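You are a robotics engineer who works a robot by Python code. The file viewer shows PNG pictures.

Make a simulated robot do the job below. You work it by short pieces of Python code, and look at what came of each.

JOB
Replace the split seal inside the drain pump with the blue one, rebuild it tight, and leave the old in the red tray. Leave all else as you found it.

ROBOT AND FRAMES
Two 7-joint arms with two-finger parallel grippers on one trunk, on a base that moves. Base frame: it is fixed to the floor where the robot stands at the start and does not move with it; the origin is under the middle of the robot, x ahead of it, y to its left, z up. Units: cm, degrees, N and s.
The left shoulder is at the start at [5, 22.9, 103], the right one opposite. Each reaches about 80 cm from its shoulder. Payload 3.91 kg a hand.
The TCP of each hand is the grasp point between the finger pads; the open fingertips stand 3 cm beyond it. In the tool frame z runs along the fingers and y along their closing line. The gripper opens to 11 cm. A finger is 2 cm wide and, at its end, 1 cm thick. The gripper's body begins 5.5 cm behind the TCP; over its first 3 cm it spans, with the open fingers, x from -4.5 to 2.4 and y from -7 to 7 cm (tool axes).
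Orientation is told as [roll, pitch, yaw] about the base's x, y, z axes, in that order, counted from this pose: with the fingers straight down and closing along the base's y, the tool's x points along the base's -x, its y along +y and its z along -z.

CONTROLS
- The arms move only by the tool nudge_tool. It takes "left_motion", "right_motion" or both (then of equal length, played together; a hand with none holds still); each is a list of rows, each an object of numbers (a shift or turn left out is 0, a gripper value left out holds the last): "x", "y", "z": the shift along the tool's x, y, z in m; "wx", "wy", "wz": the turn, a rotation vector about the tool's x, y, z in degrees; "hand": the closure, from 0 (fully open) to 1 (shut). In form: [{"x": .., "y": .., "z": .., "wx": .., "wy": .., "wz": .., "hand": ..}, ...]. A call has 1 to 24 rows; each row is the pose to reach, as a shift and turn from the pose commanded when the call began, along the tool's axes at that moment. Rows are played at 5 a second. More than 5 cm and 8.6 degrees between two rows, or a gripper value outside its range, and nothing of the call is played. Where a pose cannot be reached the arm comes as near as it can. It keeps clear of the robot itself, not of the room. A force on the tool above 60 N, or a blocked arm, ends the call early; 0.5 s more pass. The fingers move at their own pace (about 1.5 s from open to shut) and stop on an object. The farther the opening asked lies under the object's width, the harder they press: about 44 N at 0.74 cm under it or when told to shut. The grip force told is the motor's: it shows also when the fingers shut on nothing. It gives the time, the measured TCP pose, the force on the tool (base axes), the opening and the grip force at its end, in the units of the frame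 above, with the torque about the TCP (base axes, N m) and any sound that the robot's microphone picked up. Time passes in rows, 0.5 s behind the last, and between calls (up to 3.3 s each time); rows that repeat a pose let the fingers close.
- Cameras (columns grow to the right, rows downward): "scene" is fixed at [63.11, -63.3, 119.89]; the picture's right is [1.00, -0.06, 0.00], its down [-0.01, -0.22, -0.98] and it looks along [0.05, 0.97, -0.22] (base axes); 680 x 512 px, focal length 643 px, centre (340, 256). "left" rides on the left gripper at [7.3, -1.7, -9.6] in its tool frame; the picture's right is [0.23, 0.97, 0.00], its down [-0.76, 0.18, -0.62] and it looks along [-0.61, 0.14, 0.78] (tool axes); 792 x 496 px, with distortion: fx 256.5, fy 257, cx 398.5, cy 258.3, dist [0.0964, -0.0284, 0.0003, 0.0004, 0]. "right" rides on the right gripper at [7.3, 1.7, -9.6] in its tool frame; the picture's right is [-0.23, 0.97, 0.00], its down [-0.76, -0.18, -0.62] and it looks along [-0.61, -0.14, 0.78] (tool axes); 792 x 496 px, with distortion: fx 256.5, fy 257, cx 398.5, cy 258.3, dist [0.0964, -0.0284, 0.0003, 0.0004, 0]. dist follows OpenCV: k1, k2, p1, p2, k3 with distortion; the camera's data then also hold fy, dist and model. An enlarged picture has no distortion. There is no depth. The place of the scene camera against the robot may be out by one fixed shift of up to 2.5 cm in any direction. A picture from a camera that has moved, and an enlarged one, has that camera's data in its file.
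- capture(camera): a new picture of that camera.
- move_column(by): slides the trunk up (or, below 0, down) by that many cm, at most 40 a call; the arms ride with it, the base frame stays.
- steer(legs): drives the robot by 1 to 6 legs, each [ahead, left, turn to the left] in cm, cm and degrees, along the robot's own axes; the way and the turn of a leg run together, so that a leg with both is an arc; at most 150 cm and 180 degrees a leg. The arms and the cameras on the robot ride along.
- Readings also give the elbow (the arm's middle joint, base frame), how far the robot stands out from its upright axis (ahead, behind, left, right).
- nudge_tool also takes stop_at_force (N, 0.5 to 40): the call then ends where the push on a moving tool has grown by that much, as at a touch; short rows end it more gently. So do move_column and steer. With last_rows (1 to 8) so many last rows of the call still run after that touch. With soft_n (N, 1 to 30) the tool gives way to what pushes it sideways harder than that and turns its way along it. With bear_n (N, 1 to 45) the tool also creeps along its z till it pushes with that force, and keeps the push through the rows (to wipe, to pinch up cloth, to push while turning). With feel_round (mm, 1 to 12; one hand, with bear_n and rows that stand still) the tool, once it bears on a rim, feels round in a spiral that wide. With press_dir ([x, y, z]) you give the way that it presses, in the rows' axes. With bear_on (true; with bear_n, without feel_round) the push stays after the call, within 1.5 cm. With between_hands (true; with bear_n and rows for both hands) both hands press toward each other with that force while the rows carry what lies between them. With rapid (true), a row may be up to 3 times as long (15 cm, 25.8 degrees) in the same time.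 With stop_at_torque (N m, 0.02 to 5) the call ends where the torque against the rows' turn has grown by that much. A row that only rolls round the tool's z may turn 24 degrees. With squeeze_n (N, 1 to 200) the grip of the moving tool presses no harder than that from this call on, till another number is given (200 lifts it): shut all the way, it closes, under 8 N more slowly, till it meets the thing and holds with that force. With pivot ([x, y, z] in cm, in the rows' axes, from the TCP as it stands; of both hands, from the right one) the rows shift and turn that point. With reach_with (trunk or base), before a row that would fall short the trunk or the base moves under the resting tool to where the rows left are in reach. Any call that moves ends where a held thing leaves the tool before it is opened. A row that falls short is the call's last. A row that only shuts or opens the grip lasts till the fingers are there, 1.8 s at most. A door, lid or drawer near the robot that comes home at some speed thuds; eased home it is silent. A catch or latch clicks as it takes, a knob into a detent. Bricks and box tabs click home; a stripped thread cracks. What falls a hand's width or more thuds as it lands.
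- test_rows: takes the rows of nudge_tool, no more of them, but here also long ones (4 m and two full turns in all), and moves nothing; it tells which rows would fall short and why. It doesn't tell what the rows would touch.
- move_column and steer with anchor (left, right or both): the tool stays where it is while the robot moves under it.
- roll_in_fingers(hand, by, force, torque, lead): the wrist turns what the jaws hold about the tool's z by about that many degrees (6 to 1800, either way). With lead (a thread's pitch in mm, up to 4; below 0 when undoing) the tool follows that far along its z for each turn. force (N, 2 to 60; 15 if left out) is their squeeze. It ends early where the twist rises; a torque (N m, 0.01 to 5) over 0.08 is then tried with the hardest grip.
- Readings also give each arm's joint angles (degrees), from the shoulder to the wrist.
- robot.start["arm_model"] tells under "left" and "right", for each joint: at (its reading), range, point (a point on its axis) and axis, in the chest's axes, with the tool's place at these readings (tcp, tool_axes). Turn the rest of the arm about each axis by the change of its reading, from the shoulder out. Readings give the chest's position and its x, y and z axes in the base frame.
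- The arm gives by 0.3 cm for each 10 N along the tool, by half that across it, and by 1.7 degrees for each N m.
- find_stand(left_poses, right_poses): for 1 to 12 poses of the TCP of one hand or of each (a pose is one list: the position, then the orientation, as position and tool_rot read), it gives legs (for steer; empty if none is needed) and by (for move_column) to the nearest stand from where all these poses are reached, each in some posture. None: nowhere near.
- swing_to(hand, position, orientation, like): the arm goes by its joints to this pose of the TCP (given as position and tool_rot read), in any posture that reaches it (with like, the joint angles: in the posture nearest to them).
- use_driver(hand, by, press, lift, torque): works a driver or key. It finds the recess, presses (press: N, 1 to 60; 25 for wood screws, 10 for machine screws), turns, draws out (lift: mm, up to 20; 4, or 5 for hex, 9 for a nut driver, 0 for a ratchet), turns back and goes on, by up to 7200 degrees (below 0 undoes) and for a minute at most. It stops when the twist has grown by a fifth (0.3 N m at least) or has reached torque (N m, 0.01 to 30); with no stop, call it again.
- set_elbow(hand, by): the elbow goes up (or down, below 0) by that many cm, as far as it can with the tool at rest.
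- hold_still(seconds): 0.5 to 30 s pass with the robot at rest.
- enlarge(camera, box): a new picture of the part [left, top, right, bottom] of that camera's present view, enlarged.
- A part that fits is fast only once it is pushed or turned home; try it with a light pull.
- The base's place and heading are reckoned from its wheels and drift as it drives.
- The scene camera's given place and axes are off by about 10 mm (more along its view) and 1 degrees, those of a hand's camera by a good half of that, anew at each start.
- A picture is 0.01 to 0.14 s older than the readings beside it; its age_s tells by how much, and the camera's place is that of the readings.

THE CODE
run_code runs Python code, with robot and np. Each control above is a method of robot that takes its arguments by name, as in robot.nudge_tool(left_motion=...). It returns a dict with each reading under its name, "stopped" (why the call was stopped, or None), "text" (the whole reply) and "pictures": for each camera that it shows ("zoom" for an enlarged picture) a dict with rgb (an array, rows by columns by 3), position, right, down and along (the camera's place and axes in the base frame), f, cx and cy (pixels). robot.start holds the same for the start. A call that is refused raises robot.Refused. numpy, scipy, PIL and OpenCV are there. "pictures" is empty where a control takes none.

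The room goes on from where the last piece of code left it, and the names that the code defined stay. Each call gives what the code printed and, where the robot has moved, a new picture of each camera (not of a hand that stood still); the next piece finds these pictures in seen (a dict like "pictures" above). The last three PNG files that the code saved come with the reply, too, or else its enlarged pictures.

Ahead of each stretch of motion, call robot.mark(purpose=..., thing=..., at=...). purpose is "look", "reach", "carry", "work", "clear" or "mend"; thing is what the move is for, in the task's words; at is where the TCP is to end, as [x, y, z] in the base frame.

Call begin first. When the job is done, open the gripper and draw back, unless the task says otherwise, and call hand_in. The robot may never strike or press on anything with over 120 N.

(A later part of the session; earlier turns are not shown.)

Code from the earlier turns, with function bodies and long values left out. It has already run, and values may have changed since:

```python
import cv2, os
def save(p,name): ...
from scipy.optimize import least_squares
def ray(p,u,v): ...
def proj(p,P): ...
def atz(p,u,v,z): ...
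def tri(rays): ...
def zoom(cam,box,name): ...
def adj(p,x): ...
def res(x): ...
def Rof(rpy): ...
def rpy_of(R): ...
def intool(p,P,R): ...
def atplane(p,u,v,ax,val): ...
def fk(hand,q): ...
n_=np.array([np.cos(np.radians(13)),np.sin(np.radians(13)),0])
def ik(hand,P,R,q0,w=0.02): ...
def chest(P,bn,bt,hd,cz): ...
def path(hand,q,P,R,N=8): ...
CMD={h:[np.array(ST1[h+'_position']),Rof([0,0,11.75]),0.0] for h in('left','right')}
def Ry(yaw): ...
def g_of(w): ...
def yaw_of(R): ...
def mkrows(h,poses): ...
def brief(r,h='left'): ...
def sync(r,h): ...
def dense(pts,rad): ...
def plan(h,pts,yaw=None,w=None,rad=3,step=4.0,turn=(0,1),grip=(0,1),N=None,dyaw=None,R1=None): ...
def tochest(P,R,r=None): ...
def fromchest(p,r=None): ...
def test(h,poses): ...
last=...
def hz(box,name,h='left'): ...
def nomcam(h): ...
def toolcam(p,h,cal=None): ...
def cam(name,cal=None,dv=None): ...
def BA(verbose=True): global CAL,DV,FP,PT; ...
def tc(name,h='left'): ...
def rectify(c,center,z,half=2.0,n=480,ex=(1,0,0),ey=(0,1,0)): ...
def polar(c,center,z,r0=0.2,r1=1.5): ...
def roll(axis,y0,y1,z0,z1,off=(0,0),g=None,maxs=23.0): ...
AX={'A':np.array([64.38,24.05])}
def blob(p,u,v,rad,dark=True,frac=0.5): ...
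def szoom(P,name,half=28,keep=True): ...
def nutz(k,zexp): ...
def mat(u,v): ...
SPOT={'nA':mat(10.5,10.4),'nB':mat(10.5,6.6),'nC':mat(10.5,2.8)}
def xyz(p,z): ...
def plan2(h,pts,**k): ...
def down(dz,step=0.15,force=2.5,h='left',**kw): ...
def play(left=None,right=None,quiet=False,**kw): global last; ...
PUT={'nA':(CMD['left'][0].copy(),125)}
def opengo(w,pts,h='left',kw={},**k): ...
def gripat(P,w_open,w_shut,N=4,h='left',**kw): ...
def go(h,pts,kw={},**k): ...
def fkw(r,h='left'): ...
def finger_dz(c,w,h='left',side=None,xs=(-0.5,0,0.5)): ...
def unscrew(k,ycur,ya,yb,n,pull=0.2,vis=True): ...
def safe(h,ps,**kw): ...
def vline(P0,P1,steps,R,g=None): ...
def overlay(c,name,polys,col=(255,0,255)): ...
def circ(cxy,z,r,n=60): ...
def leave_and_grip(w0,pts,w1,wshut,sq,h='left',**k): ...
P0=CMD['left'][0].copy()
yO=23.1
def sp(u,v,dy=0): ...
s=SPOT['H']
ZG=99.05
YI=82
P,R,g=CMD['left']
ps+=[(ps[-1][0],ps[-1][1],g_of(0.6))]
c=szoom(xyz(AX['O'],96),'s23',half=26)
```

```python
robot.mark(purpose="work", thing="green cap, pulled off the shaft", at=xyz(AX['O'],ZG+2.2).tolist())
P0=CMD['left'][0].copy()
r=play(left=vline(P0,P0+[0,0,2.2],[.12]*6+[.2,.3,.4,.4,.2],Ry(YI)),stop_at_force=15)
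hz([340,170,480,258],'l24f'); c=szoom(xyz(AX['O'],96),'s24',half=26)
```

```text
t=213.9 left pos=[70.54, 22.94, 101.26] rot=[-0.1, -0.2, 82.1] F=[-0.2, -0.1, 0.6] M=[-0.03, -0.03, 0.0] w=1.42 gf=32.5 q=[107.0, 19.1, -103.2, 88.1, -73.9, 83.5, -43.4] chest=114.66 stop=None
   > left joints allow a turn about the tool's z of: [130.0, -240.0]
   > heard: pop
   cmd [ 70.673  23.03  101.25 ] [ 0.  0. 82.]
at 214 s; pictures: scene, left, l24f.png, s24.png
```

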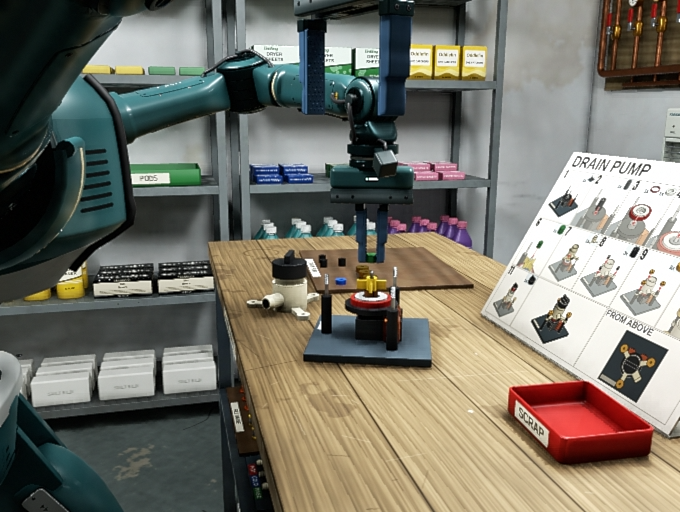

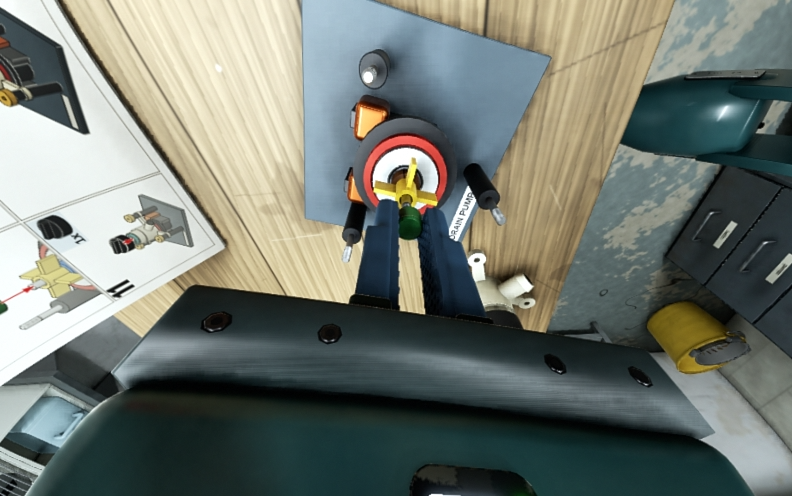

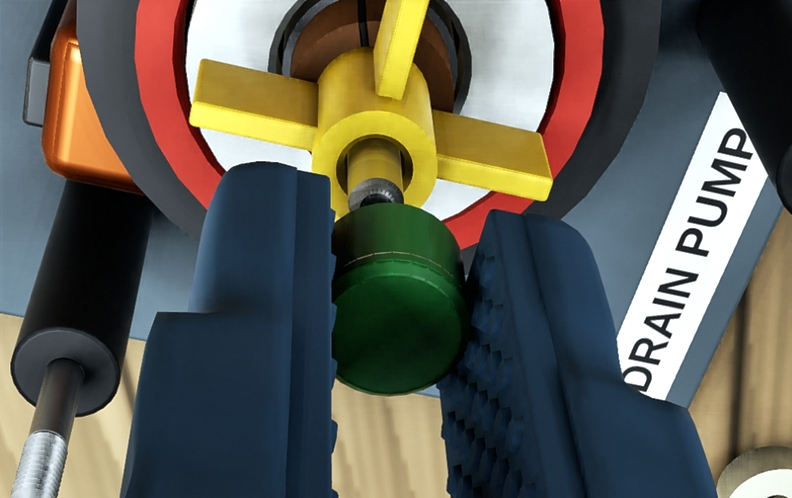

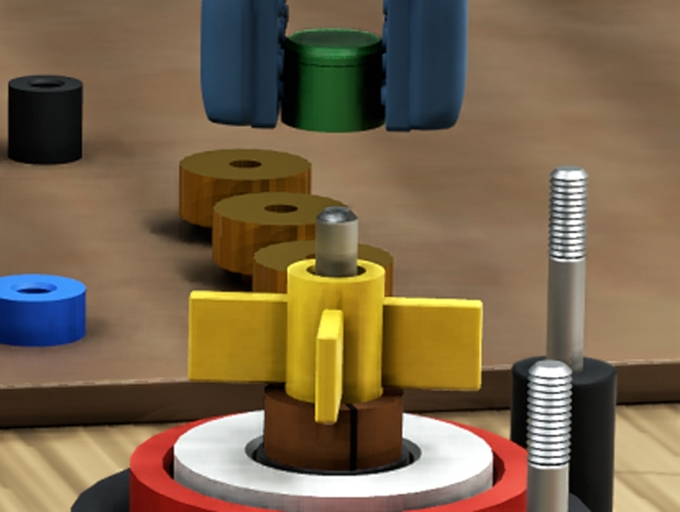

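```python
SPOT['G']=mat(5.0,12.3); SPOT['I']=mat(4.7,8.0); s=SPOT['G']; print(SPOT['G'],SPOT['I'])
robot.mark(purpose="carry", thing="green cap, to the mat", at=xyz(s,89.93).tolist())
ps=plan('left',[xyz(AX['O'],103),[69.5,36,103],xyz(s,96),xyz(s,89.93)],rad=3,step=4.0); print(len(ps))
r=safe('left',ps); PUT['G']=(CMD['left'][0].copy(),YI)
hz([340,170,480,258],'l25f'); c=szoom(xyz(s,88),'s25',half=22)
```

```text
[66.799 61.419] [66.994 57.113]
15
t=217.2 left pos=[66.68, 61.49, 89.98] rot=[0.2, -0.1, 82.0] F=[-1.3, 0.7, 2.4] M=[0.05, -0.01, -0.01] w=1.42 gf=32.3 q=[95.6, 58.1, -110.5, 73.4, -82.6, 76.0, -95.7] chest=114.81 stop=None
   > left joints allow a turn about the tool's z of: [70.0, -270.0]
   cmd [66.799 61.419 89.93 ] [ 0.  0. 82.]
at 217 s; pictures: scene, left, l25f.png, s25.png
```

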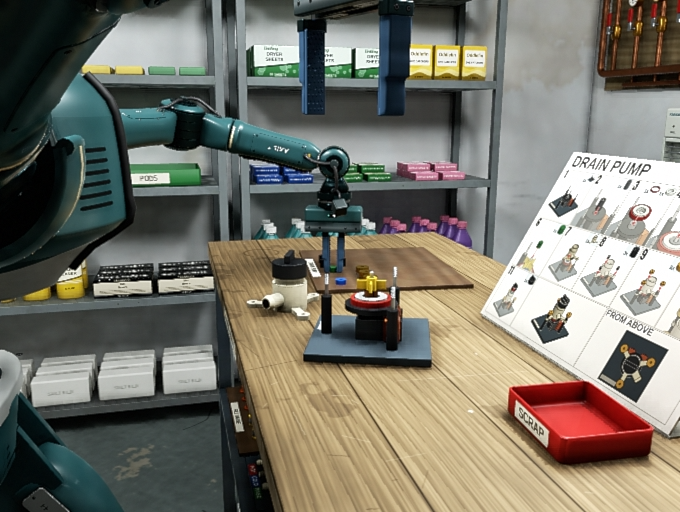

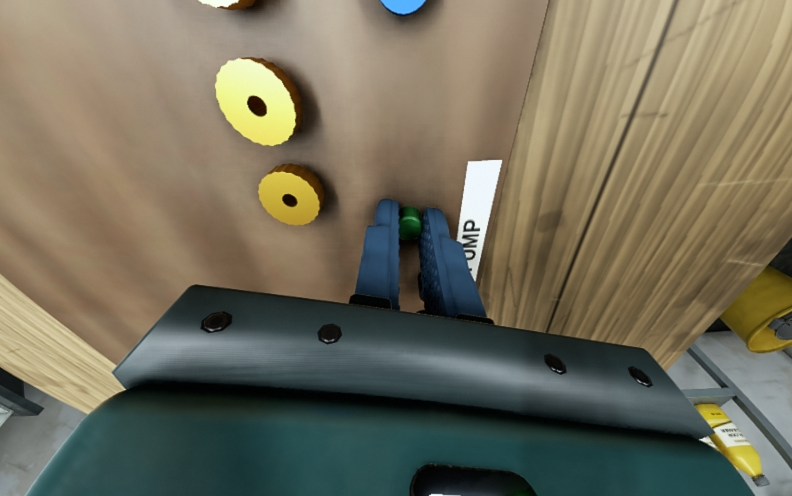

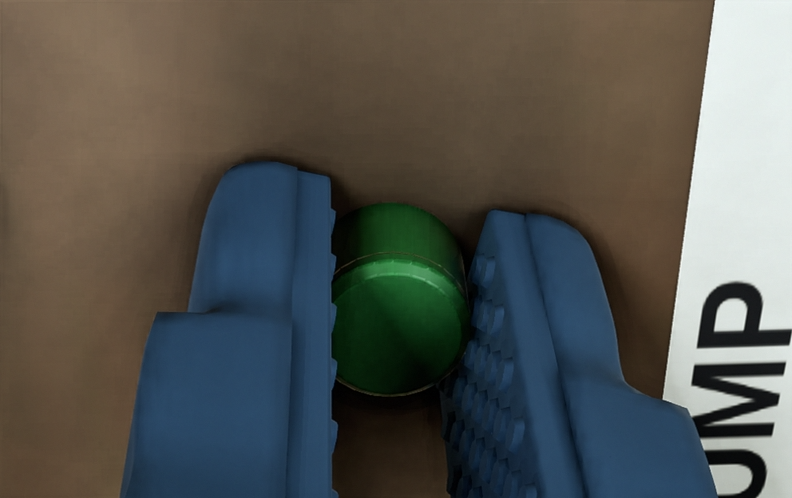

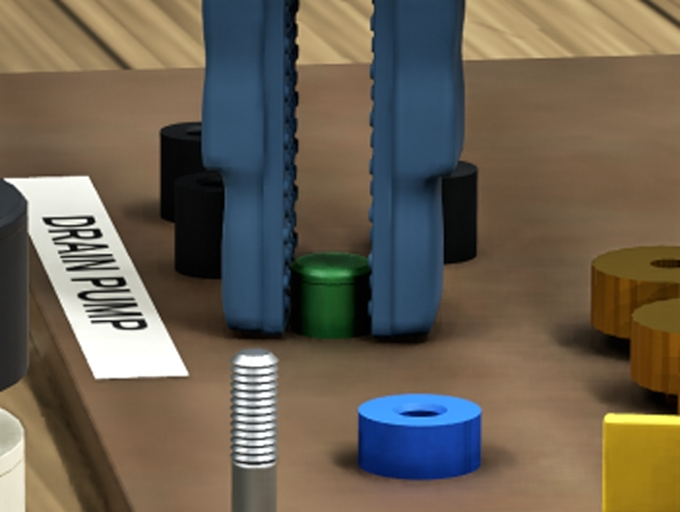

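```python
c=cam('l24f'); a=atz(c,196,114,95.49); b=atz(c,547,190,95.49); print(a,b,(a+b)/2,np.degrees(np.arctan2(*(a-b)[[1,0]])))
YIM=round(90+np.degrees(np.arctan2(*(a-b)[[1,0]]))); print(YIM); assert 70<YIM<95
ZI=97.35; s=SPOT['G']
robot.mark(purpose="reach", thing="impeller of the drain pump", at=xyz(AX['O'],ZI).tolist())
r=leave_and_grip(2.6,[xyz(s,96),[69.5,36,103],xyz(AX['O'],103),xyz(AX['O'],ZI)],5.4,3.2,12,yaw=YIM,turn=(0.15,0.8),rad=3,step=4.0)
hz([320,160,500,273],'l26f'); c=szoom(xyz(AX['O'],96),'s26',half=30)
```

```text
[72.743 22.676 95.49 ] [68.706 23.305 95.49 ] [70.724 22.99  95.49 ] -8.852240567901871
81
18 rows
t=222.5 left pos=[70.66, 22.9, 97.32] rot=[-0.1, -0.2, 80.8] F=[1.4, -0.3, 0.7] M=[-0.04, 0.0, 0.01] w=4.15 gf=9.7 q=[103.1, 19.0, -104.8, 88.8, -77.4, 80.1, -43.8] chest=114.68 stop=None
   > left joints allow a turn about the tool's z of: [130.0, -230.0]
   cmd [70.673 23.03  97.35 ] [ 0.  0. 81.]
at 223 s; pictures: scene, left, l26f.png, s26.png
```

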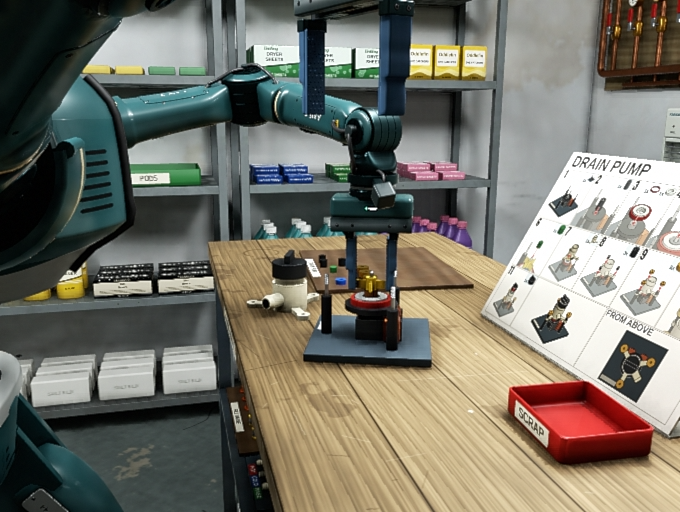

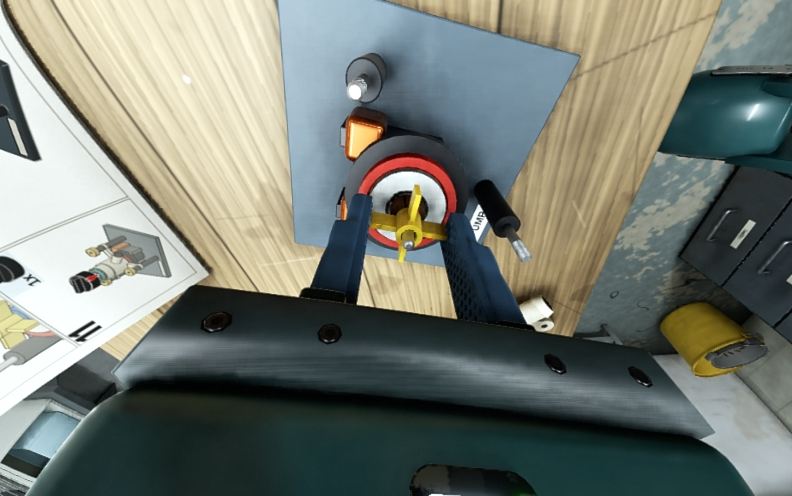

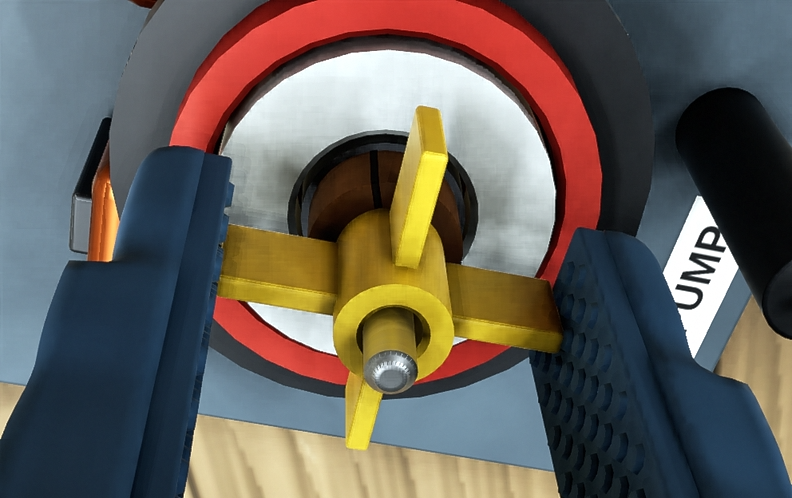

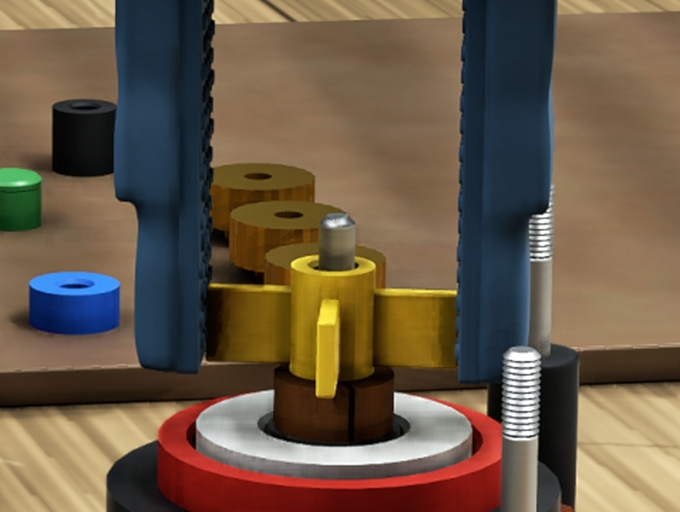

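```python
s=SPOT['I']; P0=CMD['left'][0].copy()
robot.mark(purpose="carry", thing="impeller, to the mat", at=xyz(s,90.08).tolist())
up=vline(P0,P0+[0,0,3.2],[.3,.6,1.0,1.3],Ry(YIM)); CMD['left'][0]=up[-1][0]
ps=up+plan('left',[xyz(AX['O'],103.5),[69.5,36,103],xyz(s,96),xyz(s,90.08)],rad=2.5,step=4.0)[1:]; CMD['left'][0]=P0
print(len(ps),[round(float(np.linalg.norm(a[0]-b[0])),1) for a,b in zip(ps,ps[1:])])
r=safe('left',ps); PUT['I']=(CMD['left'][0].copy(),YIM)
hz([320,160,500,273],'l27f'); c=szoom(xyz(AX['O'],95),'s27',half=30)
```

```text
17 [0.6, 1.0, 1.3, 2.7, 3.4, 3.8, 3.8, 3.8, 3.8, 3.8, 3.8, 3.8, 3.7, 3.3, 2.1, 0.7]
t=226.4 left pos=[67.05, 57.11, 89.97] rot=[0.0, -0.2, 80.8] F=[0.3, 1.1, 0.5] M=[-0.02, 0.01, 0.0] w=4.15 gf=9.9 q=[97.6, 57.1, -112.0, 80.9, -83.5, 75.4, -88.7] chest=114.64 stop=None
   > left joints allow a turn about the tool's z of: [80.0, -260.0]
   cmd [66.994 57.113 90.08 ] [ 0.  0. 81.]
at 226 s; pictures: scene, left, l27f.png, s27.png
```

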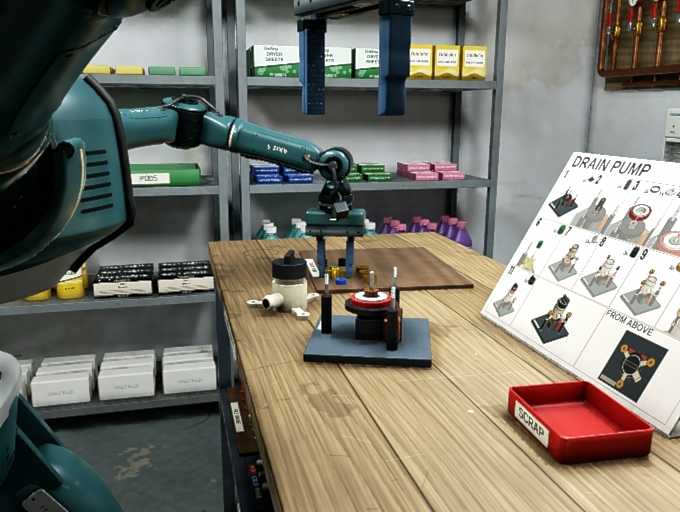

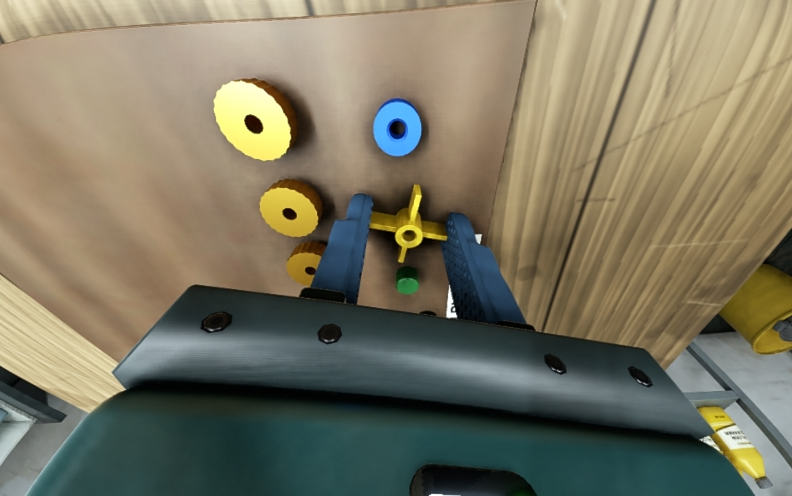

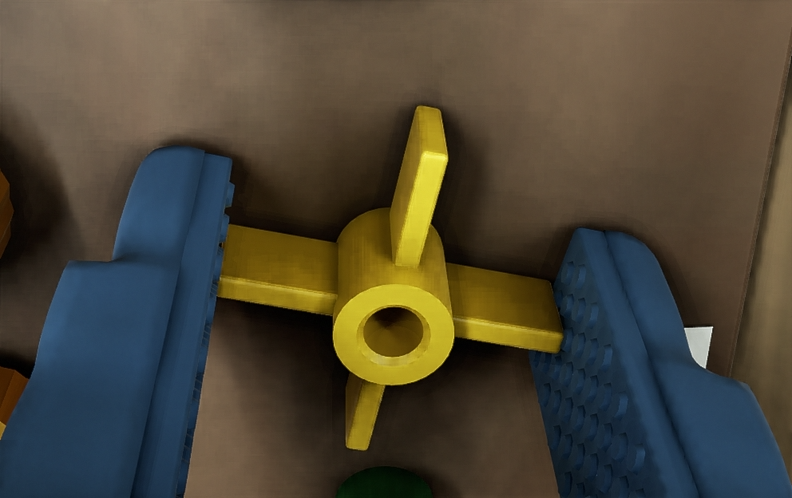

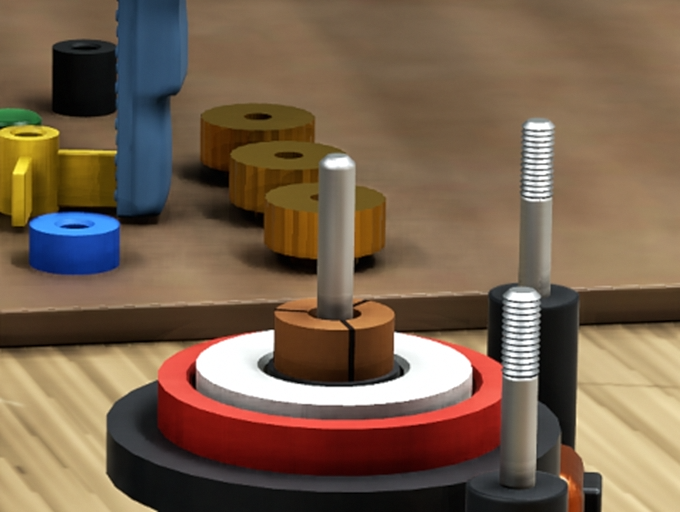

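```python
p=hz([335,85,465,167],'l27s')
im=p['rgb'].astype(float); m=((im[...,2]>200)&(im[...,0]<140)).astype(np.uint8)
cs,_=cv2.findContours(m,cv2.RETR_EXTERNAL,cv2.CHAIN_APPROX_NONE); ct=max(cs,key=len)[:,0].astype(float)
def fitcirc(c,ct,z):
    Q=np.array([atz(c,u,v,z)[:2] for u,v in ct[::3]]); f=least_squares(lambda x:np.hypot(*(Q-x[:2]).T)-x[2],np.r_[Q.mean(0),1],loss='soft_l1',f_scale=0.01); return f.x
for z in(87.7,87.75,87.8): print(z,fitcirc(cam('l27s'),ct,z))
print(atplane(cam('s27'),75,225,1,52.5))
ps=plan('right',[[69.5,17,108],xyz(AX['O'],105.5),xyz(AX['O'],101.3)],yaw=20,w=3.4,step=4.0); print(len(ps),test('right',ps+[(xyz(AX['O'],96.4),Ry(20),None),(xyz(AX['O'],104),Ry(20),None),([88,-2,100],Ry(13),None),([88,-2,90],Ry(13),None)]))
```

```text
87.7 [67.859 52.537  0.999]
87.75 [67.86  52.526  0.995]
87.8 [67.86  52.515  0.991]
[67.753 52.5   87.758]
13 every row is in reach
at 226 s; pictures: scene, l27s.png
```

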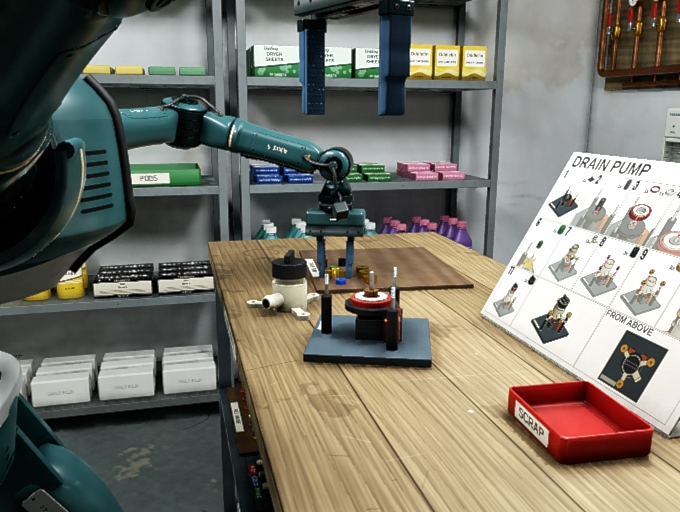

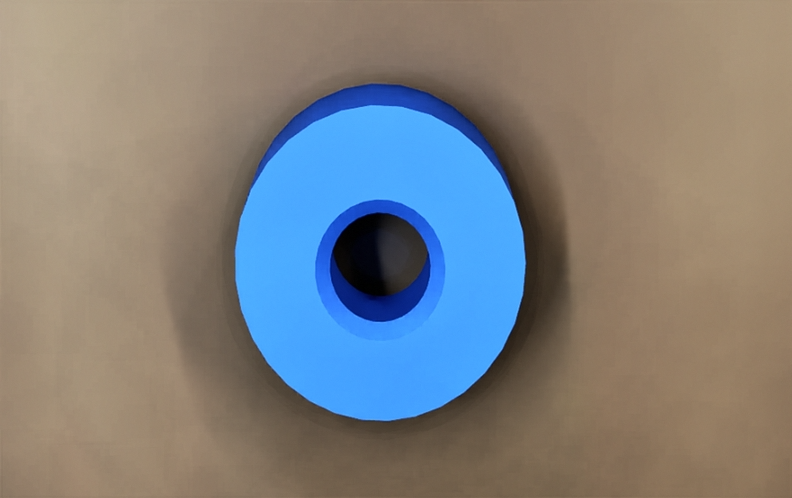

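```python
print(fkw(last,'right')[0],last['right_position'],CMD['right'][0])
SPOT['S']=np.array([67.85,52.53]); ZB=90.02; s=SPOT['I']
P,R,g=CMD['left']; CMD['left'][2]=g_of(5.1)
L=[(P.copy(),R,g_of(5.1))]+plan('left',[xyz(s,94),xyz(SPOT['S'],94),xyz(SPOT['S'],ZB)],w=3.2,grip=(0.3,0.65),rad=1.6,N=12)
L+=[(L[-1][0],L[-1][1],g_of(1.1))]
Rr_=plan('right',[[69.5,17,108],xyz(AX['O'],105.5),xyz(AX['O'],101.3)],yaw=20,w=3.4,N=13); Rr_=[(CMD['right'][0].copy(),CMD['right'][1],g_of(10))]+Rr_
Rr_=[(p,r_,min(g_of(3.4),g+0.15)) for p,r_,g in Rr_]
print(robot.test_rows(left_motion=mkrows('left',L),right_motion=mkrows('right',Rr_))['text'])
robot.mark(purpose="reach", thing="blue seal (left hand) and split seal (right hand)", at=xyz(AX['O'],101.3).tolist())
r=play(left=L,right=Rr_,squeeze_n=15)
hz([340,170,480,258],'l28f'); hz([315,140,475,240],'r28',h='right'); c=szoom(xyz(AX['O'],96.5),'s28',half=32)
```

```text
[ 65.464  -7.943 121.765] [65.4, -8.01, 121.43] [ 65.5  -8.  121.5]
every row is in reach
t=231.1 left pos=[67.86, 52.52, 89.97] rot=[0.0, 0.0, 81.0] F=[0.1, 0.2, -0.4] M=[-0.01, -0.01, -0.04] w=2.27 gf=0.1 q=[96.5, 53.9, -110.5, 84.9, -84.7, 75.2, -81.2] chest=114.94 stop=None
   > left joints allow a turn about the tool's z of: [90.0, -250.0]
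   > right joints allow a turn about the tool's z of: [310.0, -50.0]
   cmd [67.85 52.53 90.02] [ 0.  0. 81.]
t=231.1 right pos=[70.66, 22.99, 101.25] rot=[-0.1, 0.1, 19.6] F=[0.5, 0.3, -0.2] M=[-0.01, 0.01, -0.01] w=5.13 gf=0.0 q=[107.2, 2.4, -104.4, 73.9, -69.4, 82.4, -120.0] chest=114.94 stop=None
   > left joints allow a turn about the tool's z of: [90.0, -250.0]
   > right joints allow a turn about the tool's z of: [310.0, -50.0]
   cmd [ 70.673  23.03  101.3  ] [ 0.  0. 20.]
at 232 s; pictures: scene, right, left, l28f.png, r28.png, s28.png
```

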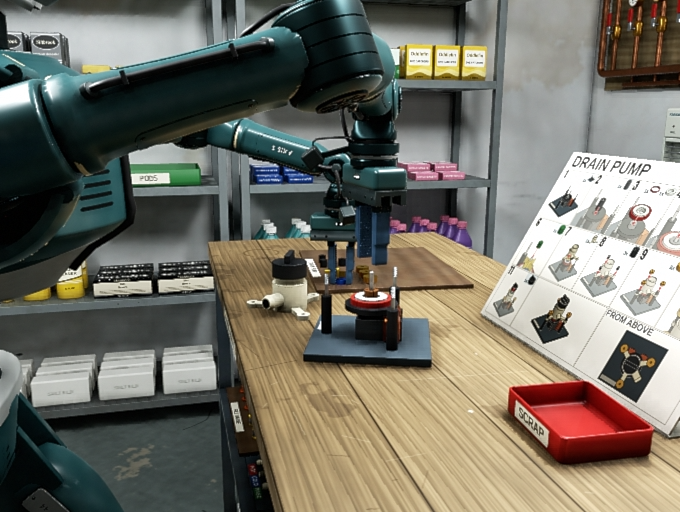

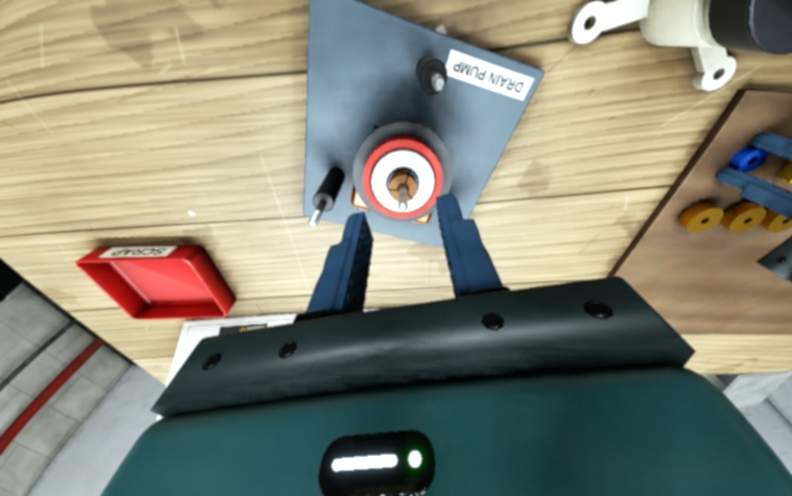

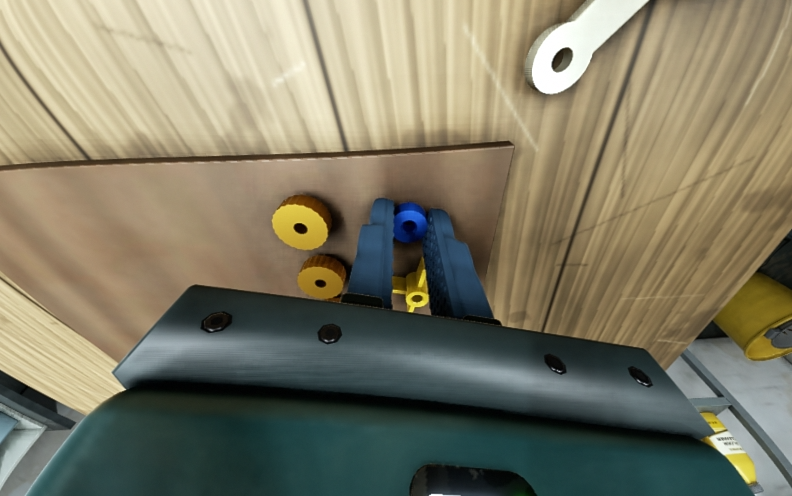

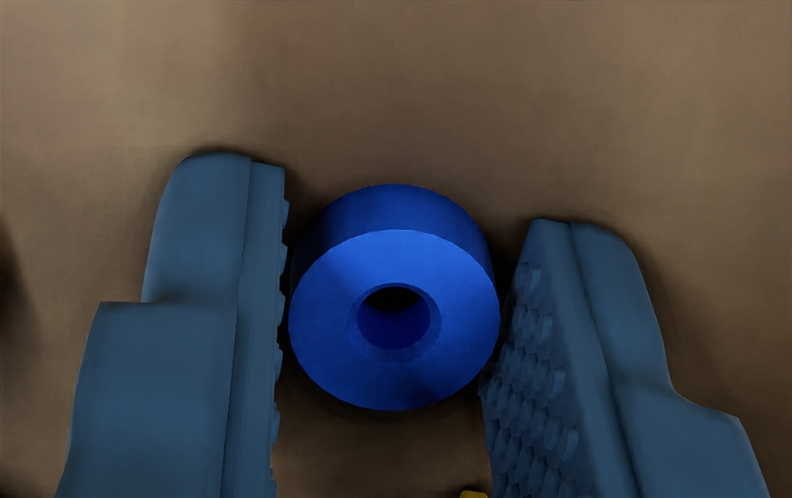

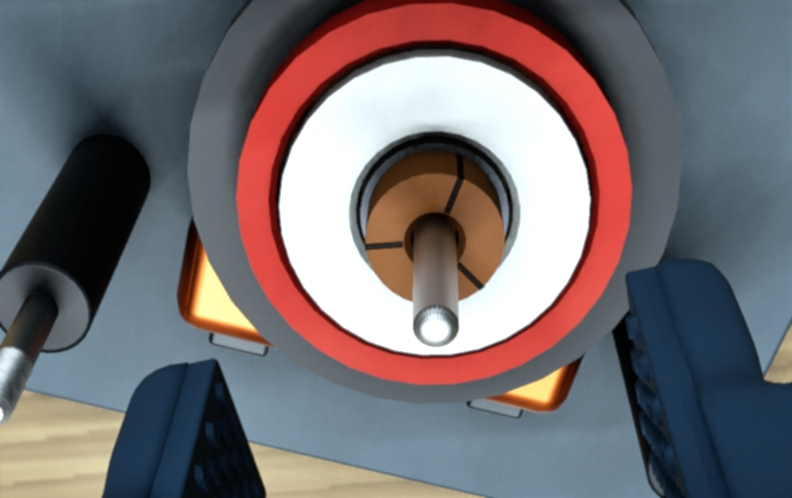

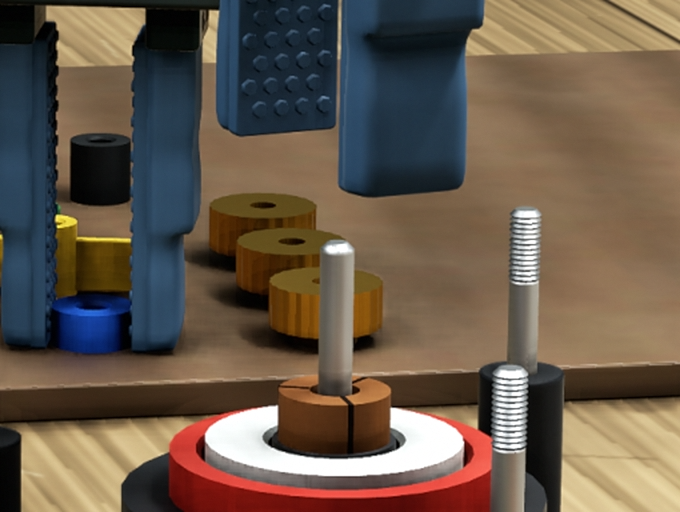

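```python
p=hz([325,150,485,250],'r29',h='right'); c=szoom(xyz(AX['O'],97.5),'s29',half=32)
rr=robot.capture(camera='scene'); print(rr['text'])
print('shaft by right cam',atz(cam('r28'),436,325,96.82),'seal',atz(cam('r28'),435,238,94.13))
print(finger_dz(c,4.4,h='right'))
```

```text
taken
shaft by right cam [70.462 23.167 96.82 ] seal [70.5   23.188 94.13 ]
[0.13, 0.13, 0.13]
at 232 s; pictures: r29.png, s29.png
```

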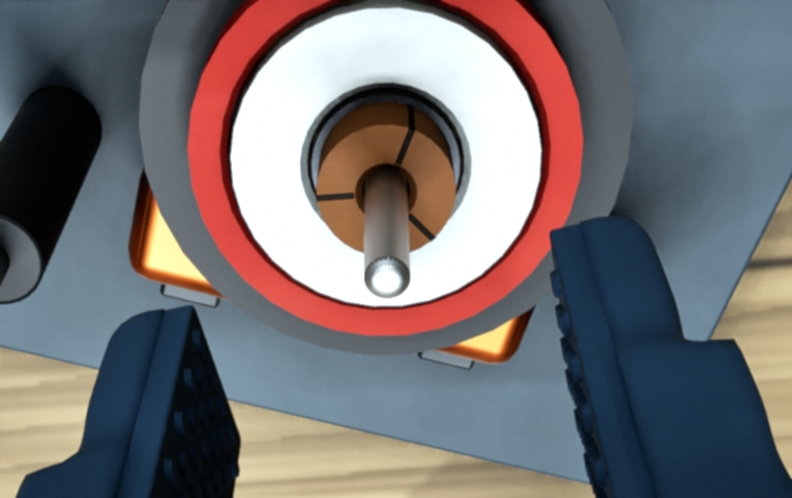

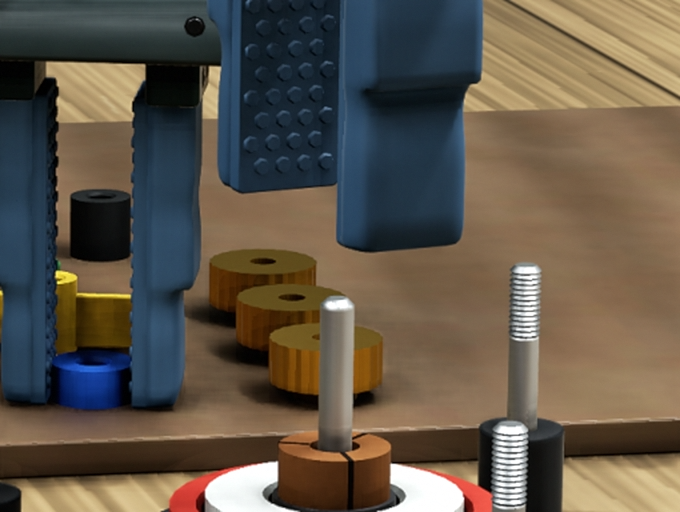

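```python
t=tc('r29','right'); a=atplane(t,192,306,2,3); b=atplane(t,552,230,2,3); a2=atplane(t,240,442,2,3); print(a,b,a2)
mid=np.array([(a[0]+b[0])/2-FP[0],(a[1]+b[1])/2,0]); w=b[1]-a[1]-2*FP[1]; print('finger mid',mid,'w',w)
sh=atplane(t,386,277,2,101.3+0.08-96.82)-mid; print('shaft in tool',sh, CMD['right'][0]+CMD['right'][1]@sh)
P,R,_=CMD['right']; print(finger_dz(c,w,h='right'))
print(proj(c,np.array([P+R@[0,-(w/2+FP[3]),3],P+R@[-FP[0],w/2+FP[1],3],P+R@[FP[0],w/2+FP[1],3]])))
```

```text
[ 1.041 -1.874  3.   ] [1.041 2.205 3.   ] [-0.863 -1.879  3.   ]
finger mid [0.074 0.166 0.   ] w 3.9323695369617964
shaft in tool [0.037 0.01  4.56 ] [70.635 23.027 96.74 ]
[0.06, 0.06, 0.07]
[[414.973 250.66 ]
 [343.457 186.039]
 [244.811 195.233]]
at 232 s; pictures: none, as the robot has not moved
```

```python
OR=np.array([70.65,23.03])
robot.mark(purpose="reach", thing="split seal", at=xyz(OR,96.33).tolist())
r=gripat(xyz(OR,96.33),3.2,1.1,N=5,h='right',squeeze_n=20); brief(r,'left')
p=hz([325,160,485,260],'r30',h='right'); c=szoom(xyz(AX['O'],95),'s30',half=32); hz([340,170,480,258],'l30f')
```

```text
t=234.6 right pos=[70.58, 23.04, 96.23] rot=[-0.1, 0.3, 19.8] F=[0.5, -1.1, 0.8] M=[0.0, 0.0, -0.03] w=1.91 gf=21.6 q=[103.6, 1.8, -108.2, 75.0, -71.7, 77.1, -119.2] chest=114.72 stop=None
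   > right joints allow a turn about the tool's z of: [310.0, -50.0]
   cmd [70.65 23.03 96.33] [ 0.  0. 20.]
t=234.6 left pos=[67.86, 52.54, 89.96] rot=[0.0, 0.0, 81.0] F=[-0.8, -0.7, 0.0] M=[-0.02, -0.06, 0.02] w=1.89 gf=12.9 q=[96.6, 53.9, -110.5, 84.9, -84.6, 75.4, -81.2] chest=114.72 stop=None
   > right joints allow a turn about the tool's z of: [310.0, -50.0]
at 235 s; pictures: scene, right, r30.png, s30.png, l30f.png
```

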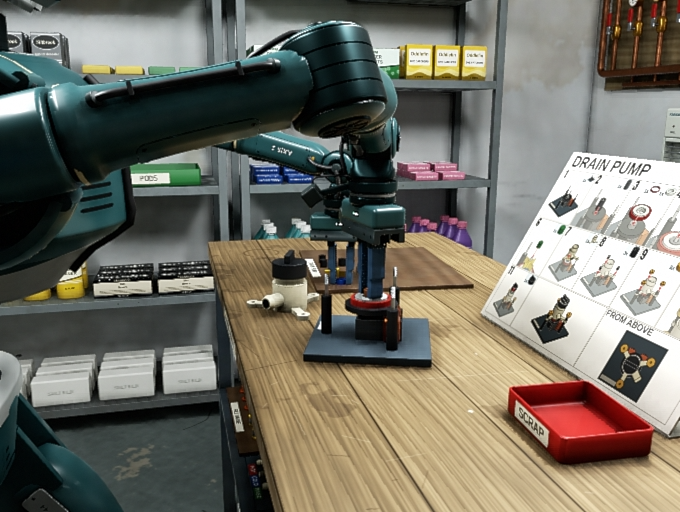

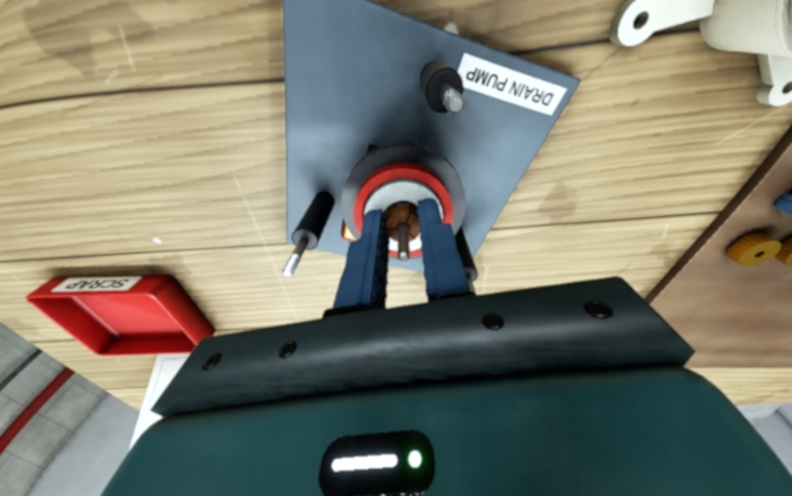

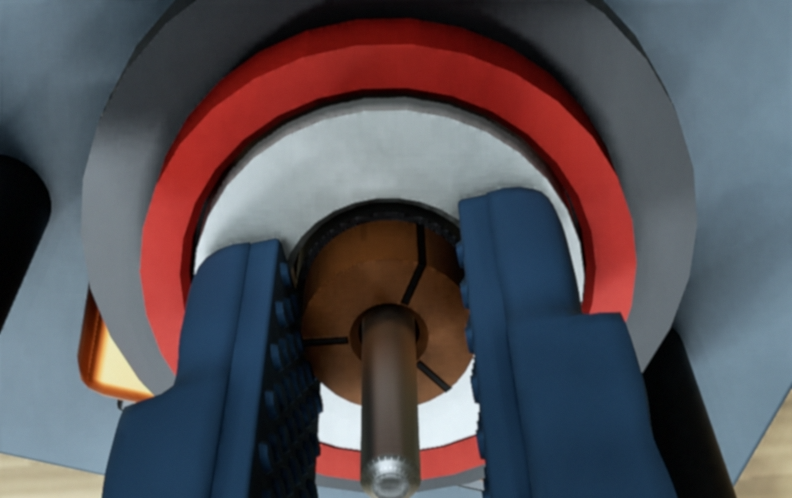

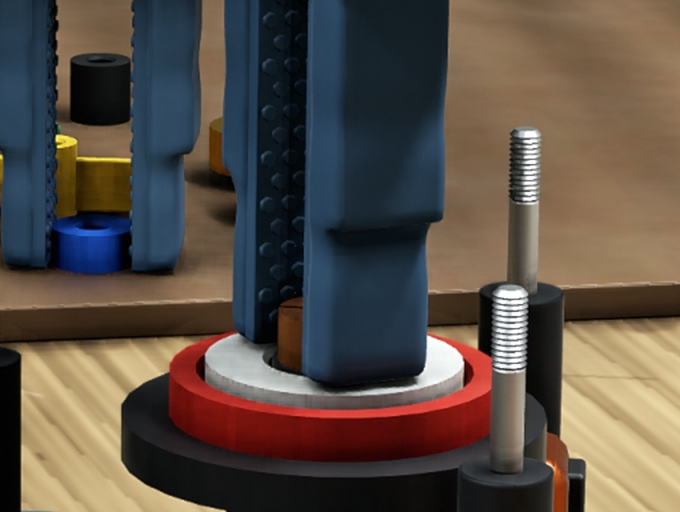

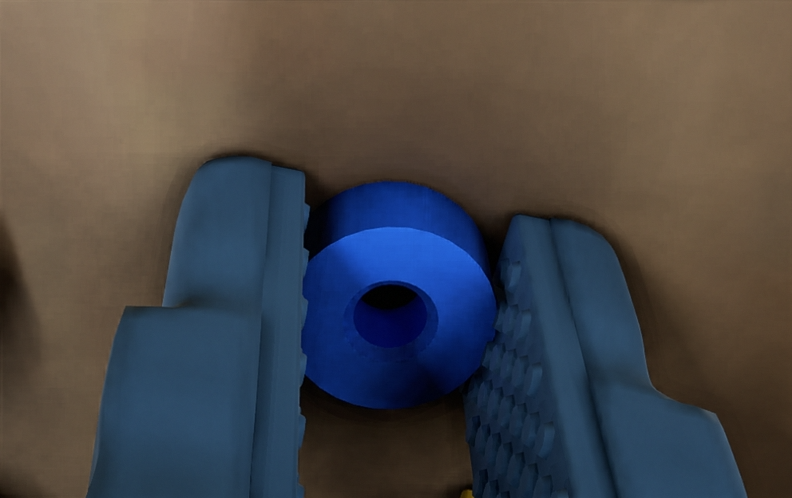

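```python
robot.mark(purpose="carry", thing="split seal, off the shaft", at=xyz(OR,101.2).tolist())
P0=CMD['right'][0].copy()
r=play(right=vline(P0,P0+[0,0,4.9],[.15,.2,.35]+[.5]*8+[.2],Ry(20)),stop_at_force=14)
hz([60,215,260,340],'r31t',h='right'); zoom('scene',[495,365,665,475],'s31t'); c=szoom(xyz(AX['O'],96),'s31',half=32)
```

```text
t=237.4 right pos=[70.6, 23.04, 101.2] rot=[-0.1, 0.3, 19.8] F=[0.1, 0.0, 0.2] M=[-0.01, -0.01, -0.02] w=1.91 gf=21.4 q=[107.6, 2.2, -104.7, 73.8, -68.9, 82.2, -120.2] chest=114.72 stop=None
   > right joints allow a turn about the tool's z of: [310.0, -50.0]
   cmd [ 70.65  23.03 101.23] [ 0.  0. 20.]
at 237 s; pictures: scene, right, r31t.png, s31t.png, s31.png
```

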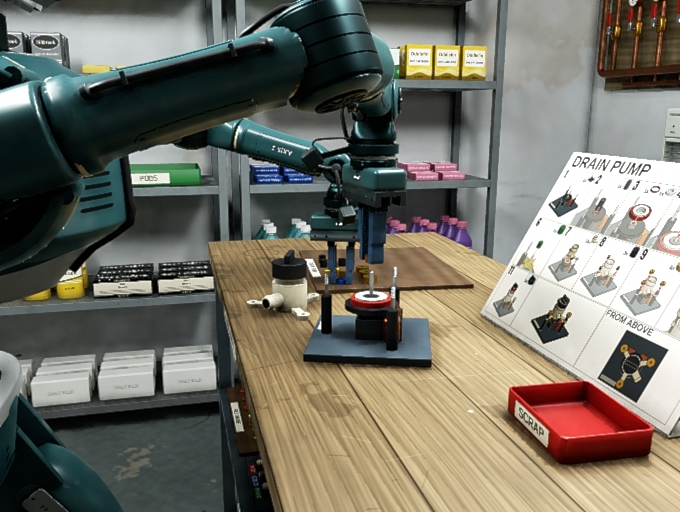

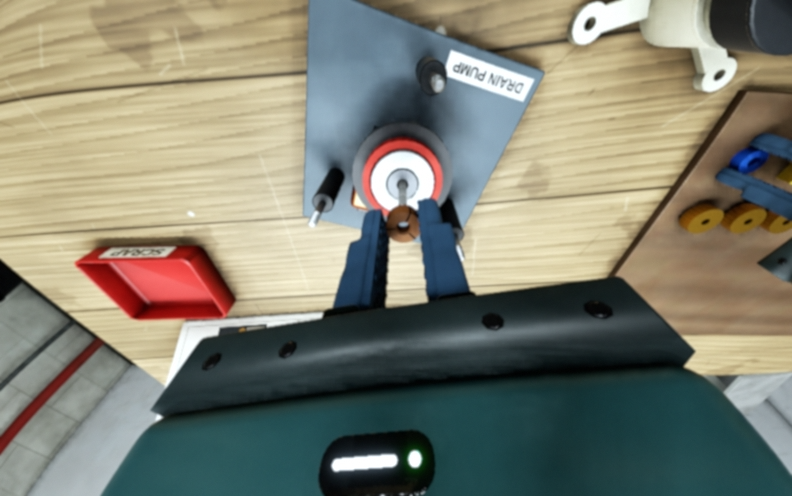

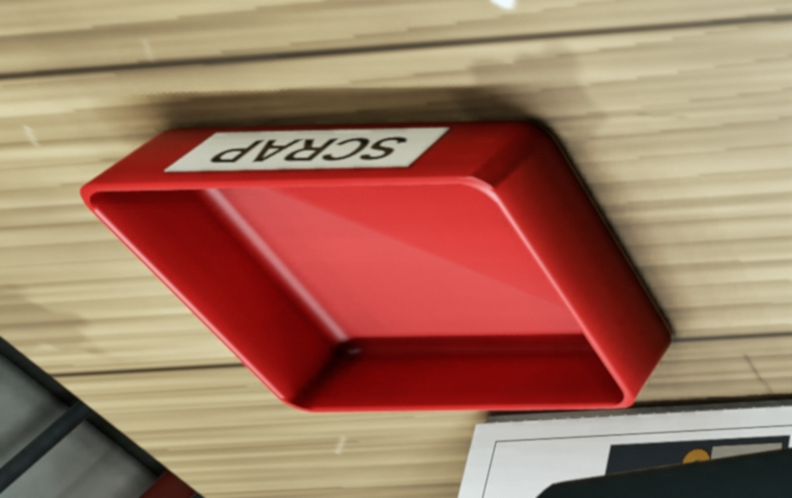

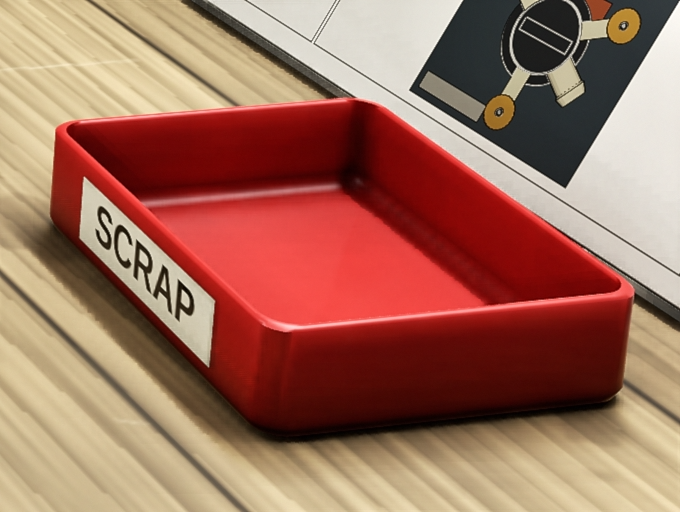

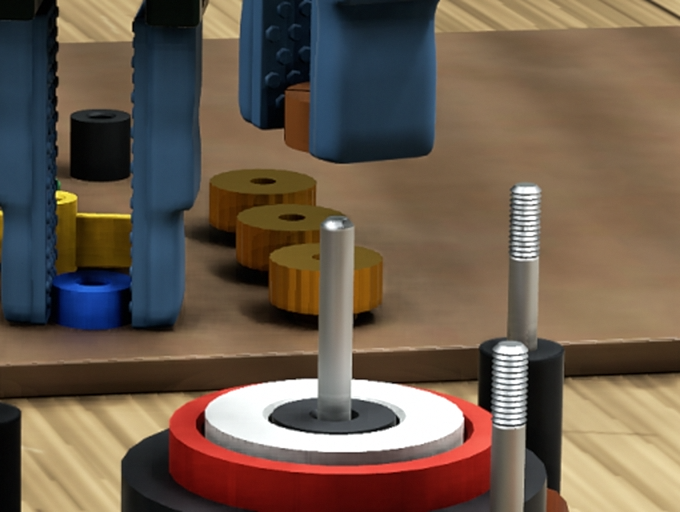

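```python
cs_,cr=cam('s31t'),cam('r31t'); TR=[]
for a,b in(((58,126),(492,185)),((372,101),(630,402)),((632,289),(293,408)),((272,327),(83,191))):
    P,e=tri([ray(cs_,*a),ray(cr,*b)]); TR.append(P); print(P,e)
TRC=np.mean(TR,0); print('tray',TRC,'card edge',atz(cs_,330,85,86.1),atz(cs_,670,320,86.1))
c=cam('s31'); print('shaft top',atplane(c,337,221,1,23.1),'rotor top',atplane(c,334,414,1,23.1))
SPOT['T']=TRC[:2]-1.0*n_[:2]; s=SPOT['T']
Rr_=plan('right',[xyz(OR,103),[79,10,103],xyz(s,97),xyz(s,90.2)],yaw=13,rad=3,N=16)
L=plan('left',[xyz(SPOT['S'],97),[69.5,36,103.5],xyz(AX['O'],103.5),xyz(AX['O'],100.5)],rad=2.5,N=16)
print([round(float(np.linalg.norm(a[0]-b[0])),0) for a,b in zip(L,Rr_)])
print(robot.test_rows(left_motion=mkrows('left',L),right_motion=mkrows('right',Rr_))['text'])
```

```text
[84.057  1.678 88.776] [0.003, 0.003]
[93.374  2.762 88.792] [0.108, 0.108]
[94.989 -8.404 88.84 ] [0.095, 0.095]
[85.673 -9.647 88.787] [0.019, 0.019]
tray [89.523 -3.403 88.799] card edge [95.531 10.153 86.1  ] [98.262 -4.874 86.1  ]
shaft top [70.578 23.1   96.744] rotor top [70.576 23.1   93.227]
[32.0, 32.0, 34.0, 35.0, 35.0, 35.0, 35.0, 35.0, 35.0, 35.0, 36.0, 36.0, 35.0, 34.0, 34.0, 34.0]
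every row is in reach
at 237 s; pictures: scene
```

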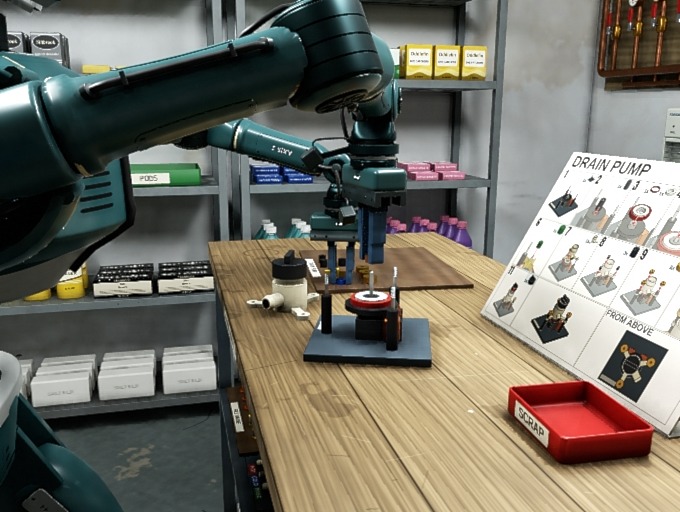

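```python
robot.mark(purpose="carry", thing="split seal to the red tray, blue seal to the shaft", at=xyz(s,89.5).tolist())
r=play(left=L,right=Rr_)
r=down(1.2,step=0.2,h='right')
hz([300,140,500,265],'r32',h='right'); zoom('scene',[495,340,665,475],'s32t')
```

```text
t=240.9 left pos=[70.64, 22.93, 100.35] rot=[0.1, 0.0, 81.0] F=[-0.9, 0.0, 0.3] M=[-0.01, 0.0, 0.02] w=1.89 gf=13.5 q=[106.4, 18.9, -103.7, 87.8, -74.0, 82.8, -44.8] chest=114.68 stop=None
   > left joints allow a turn about the tool's z of: [130.0, -240.0]
   > right joints allow a turn about the tool's z of: [330.0, -10.0]
   cmd [ 70.673  23.03  100.5  ] [ 0.  0. 81.]
t=240.9 right pos=[88.41, -3.64, 90.14] rot=[-0.1, 0.2, 13.2] F=[0.0, 0.3, -0.3] M=[-0.01, 0.01, -0.02] w=1.91 gf=21.3 q=[95.1, 29.2, -112.9, 58.8, -75.3, 75.3, -154.6] chest=114.68 stop=None
   > left joints allow a turn about the tool's z of: [130.0, -240.0]
   > right joints allow a turn about the tool's z of: [330.0, -10.0]
   cmd [88.549 -3.628 90.2  ] [ 0.  0. 13.]
t=242.7 right pos=[88.49, -3.65, 89.56] rot=[-0.1, 0.2, 13.2] F=[-0.6, -0.1, -0.4] M=[0.0, 0.02, 0.03] w=1.91 gf=21.6 q=[94.3, 29.1, -112.9, 58.6, -75.5, 74.7, -154.7] chest=114.67 stop=stopped in row 6 (right hand): the force on the tool changed by as much as was asked; the commanded pose now lies on the row's line, as far along as the tool got
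   > right joints allow a turn about the tool's z of: [330.0, -10.0]
   > stopped in row 6 (right hand): the force on the tool changed by as much as was asked; the commanded pose now lies on the row's line, as far along as the tool got
   cmd [88.549 -3.628 89.56 ] [ 0.  0. 13.]
at 243 s; pictures: scene, right, left, r32.png, s32t.png
```

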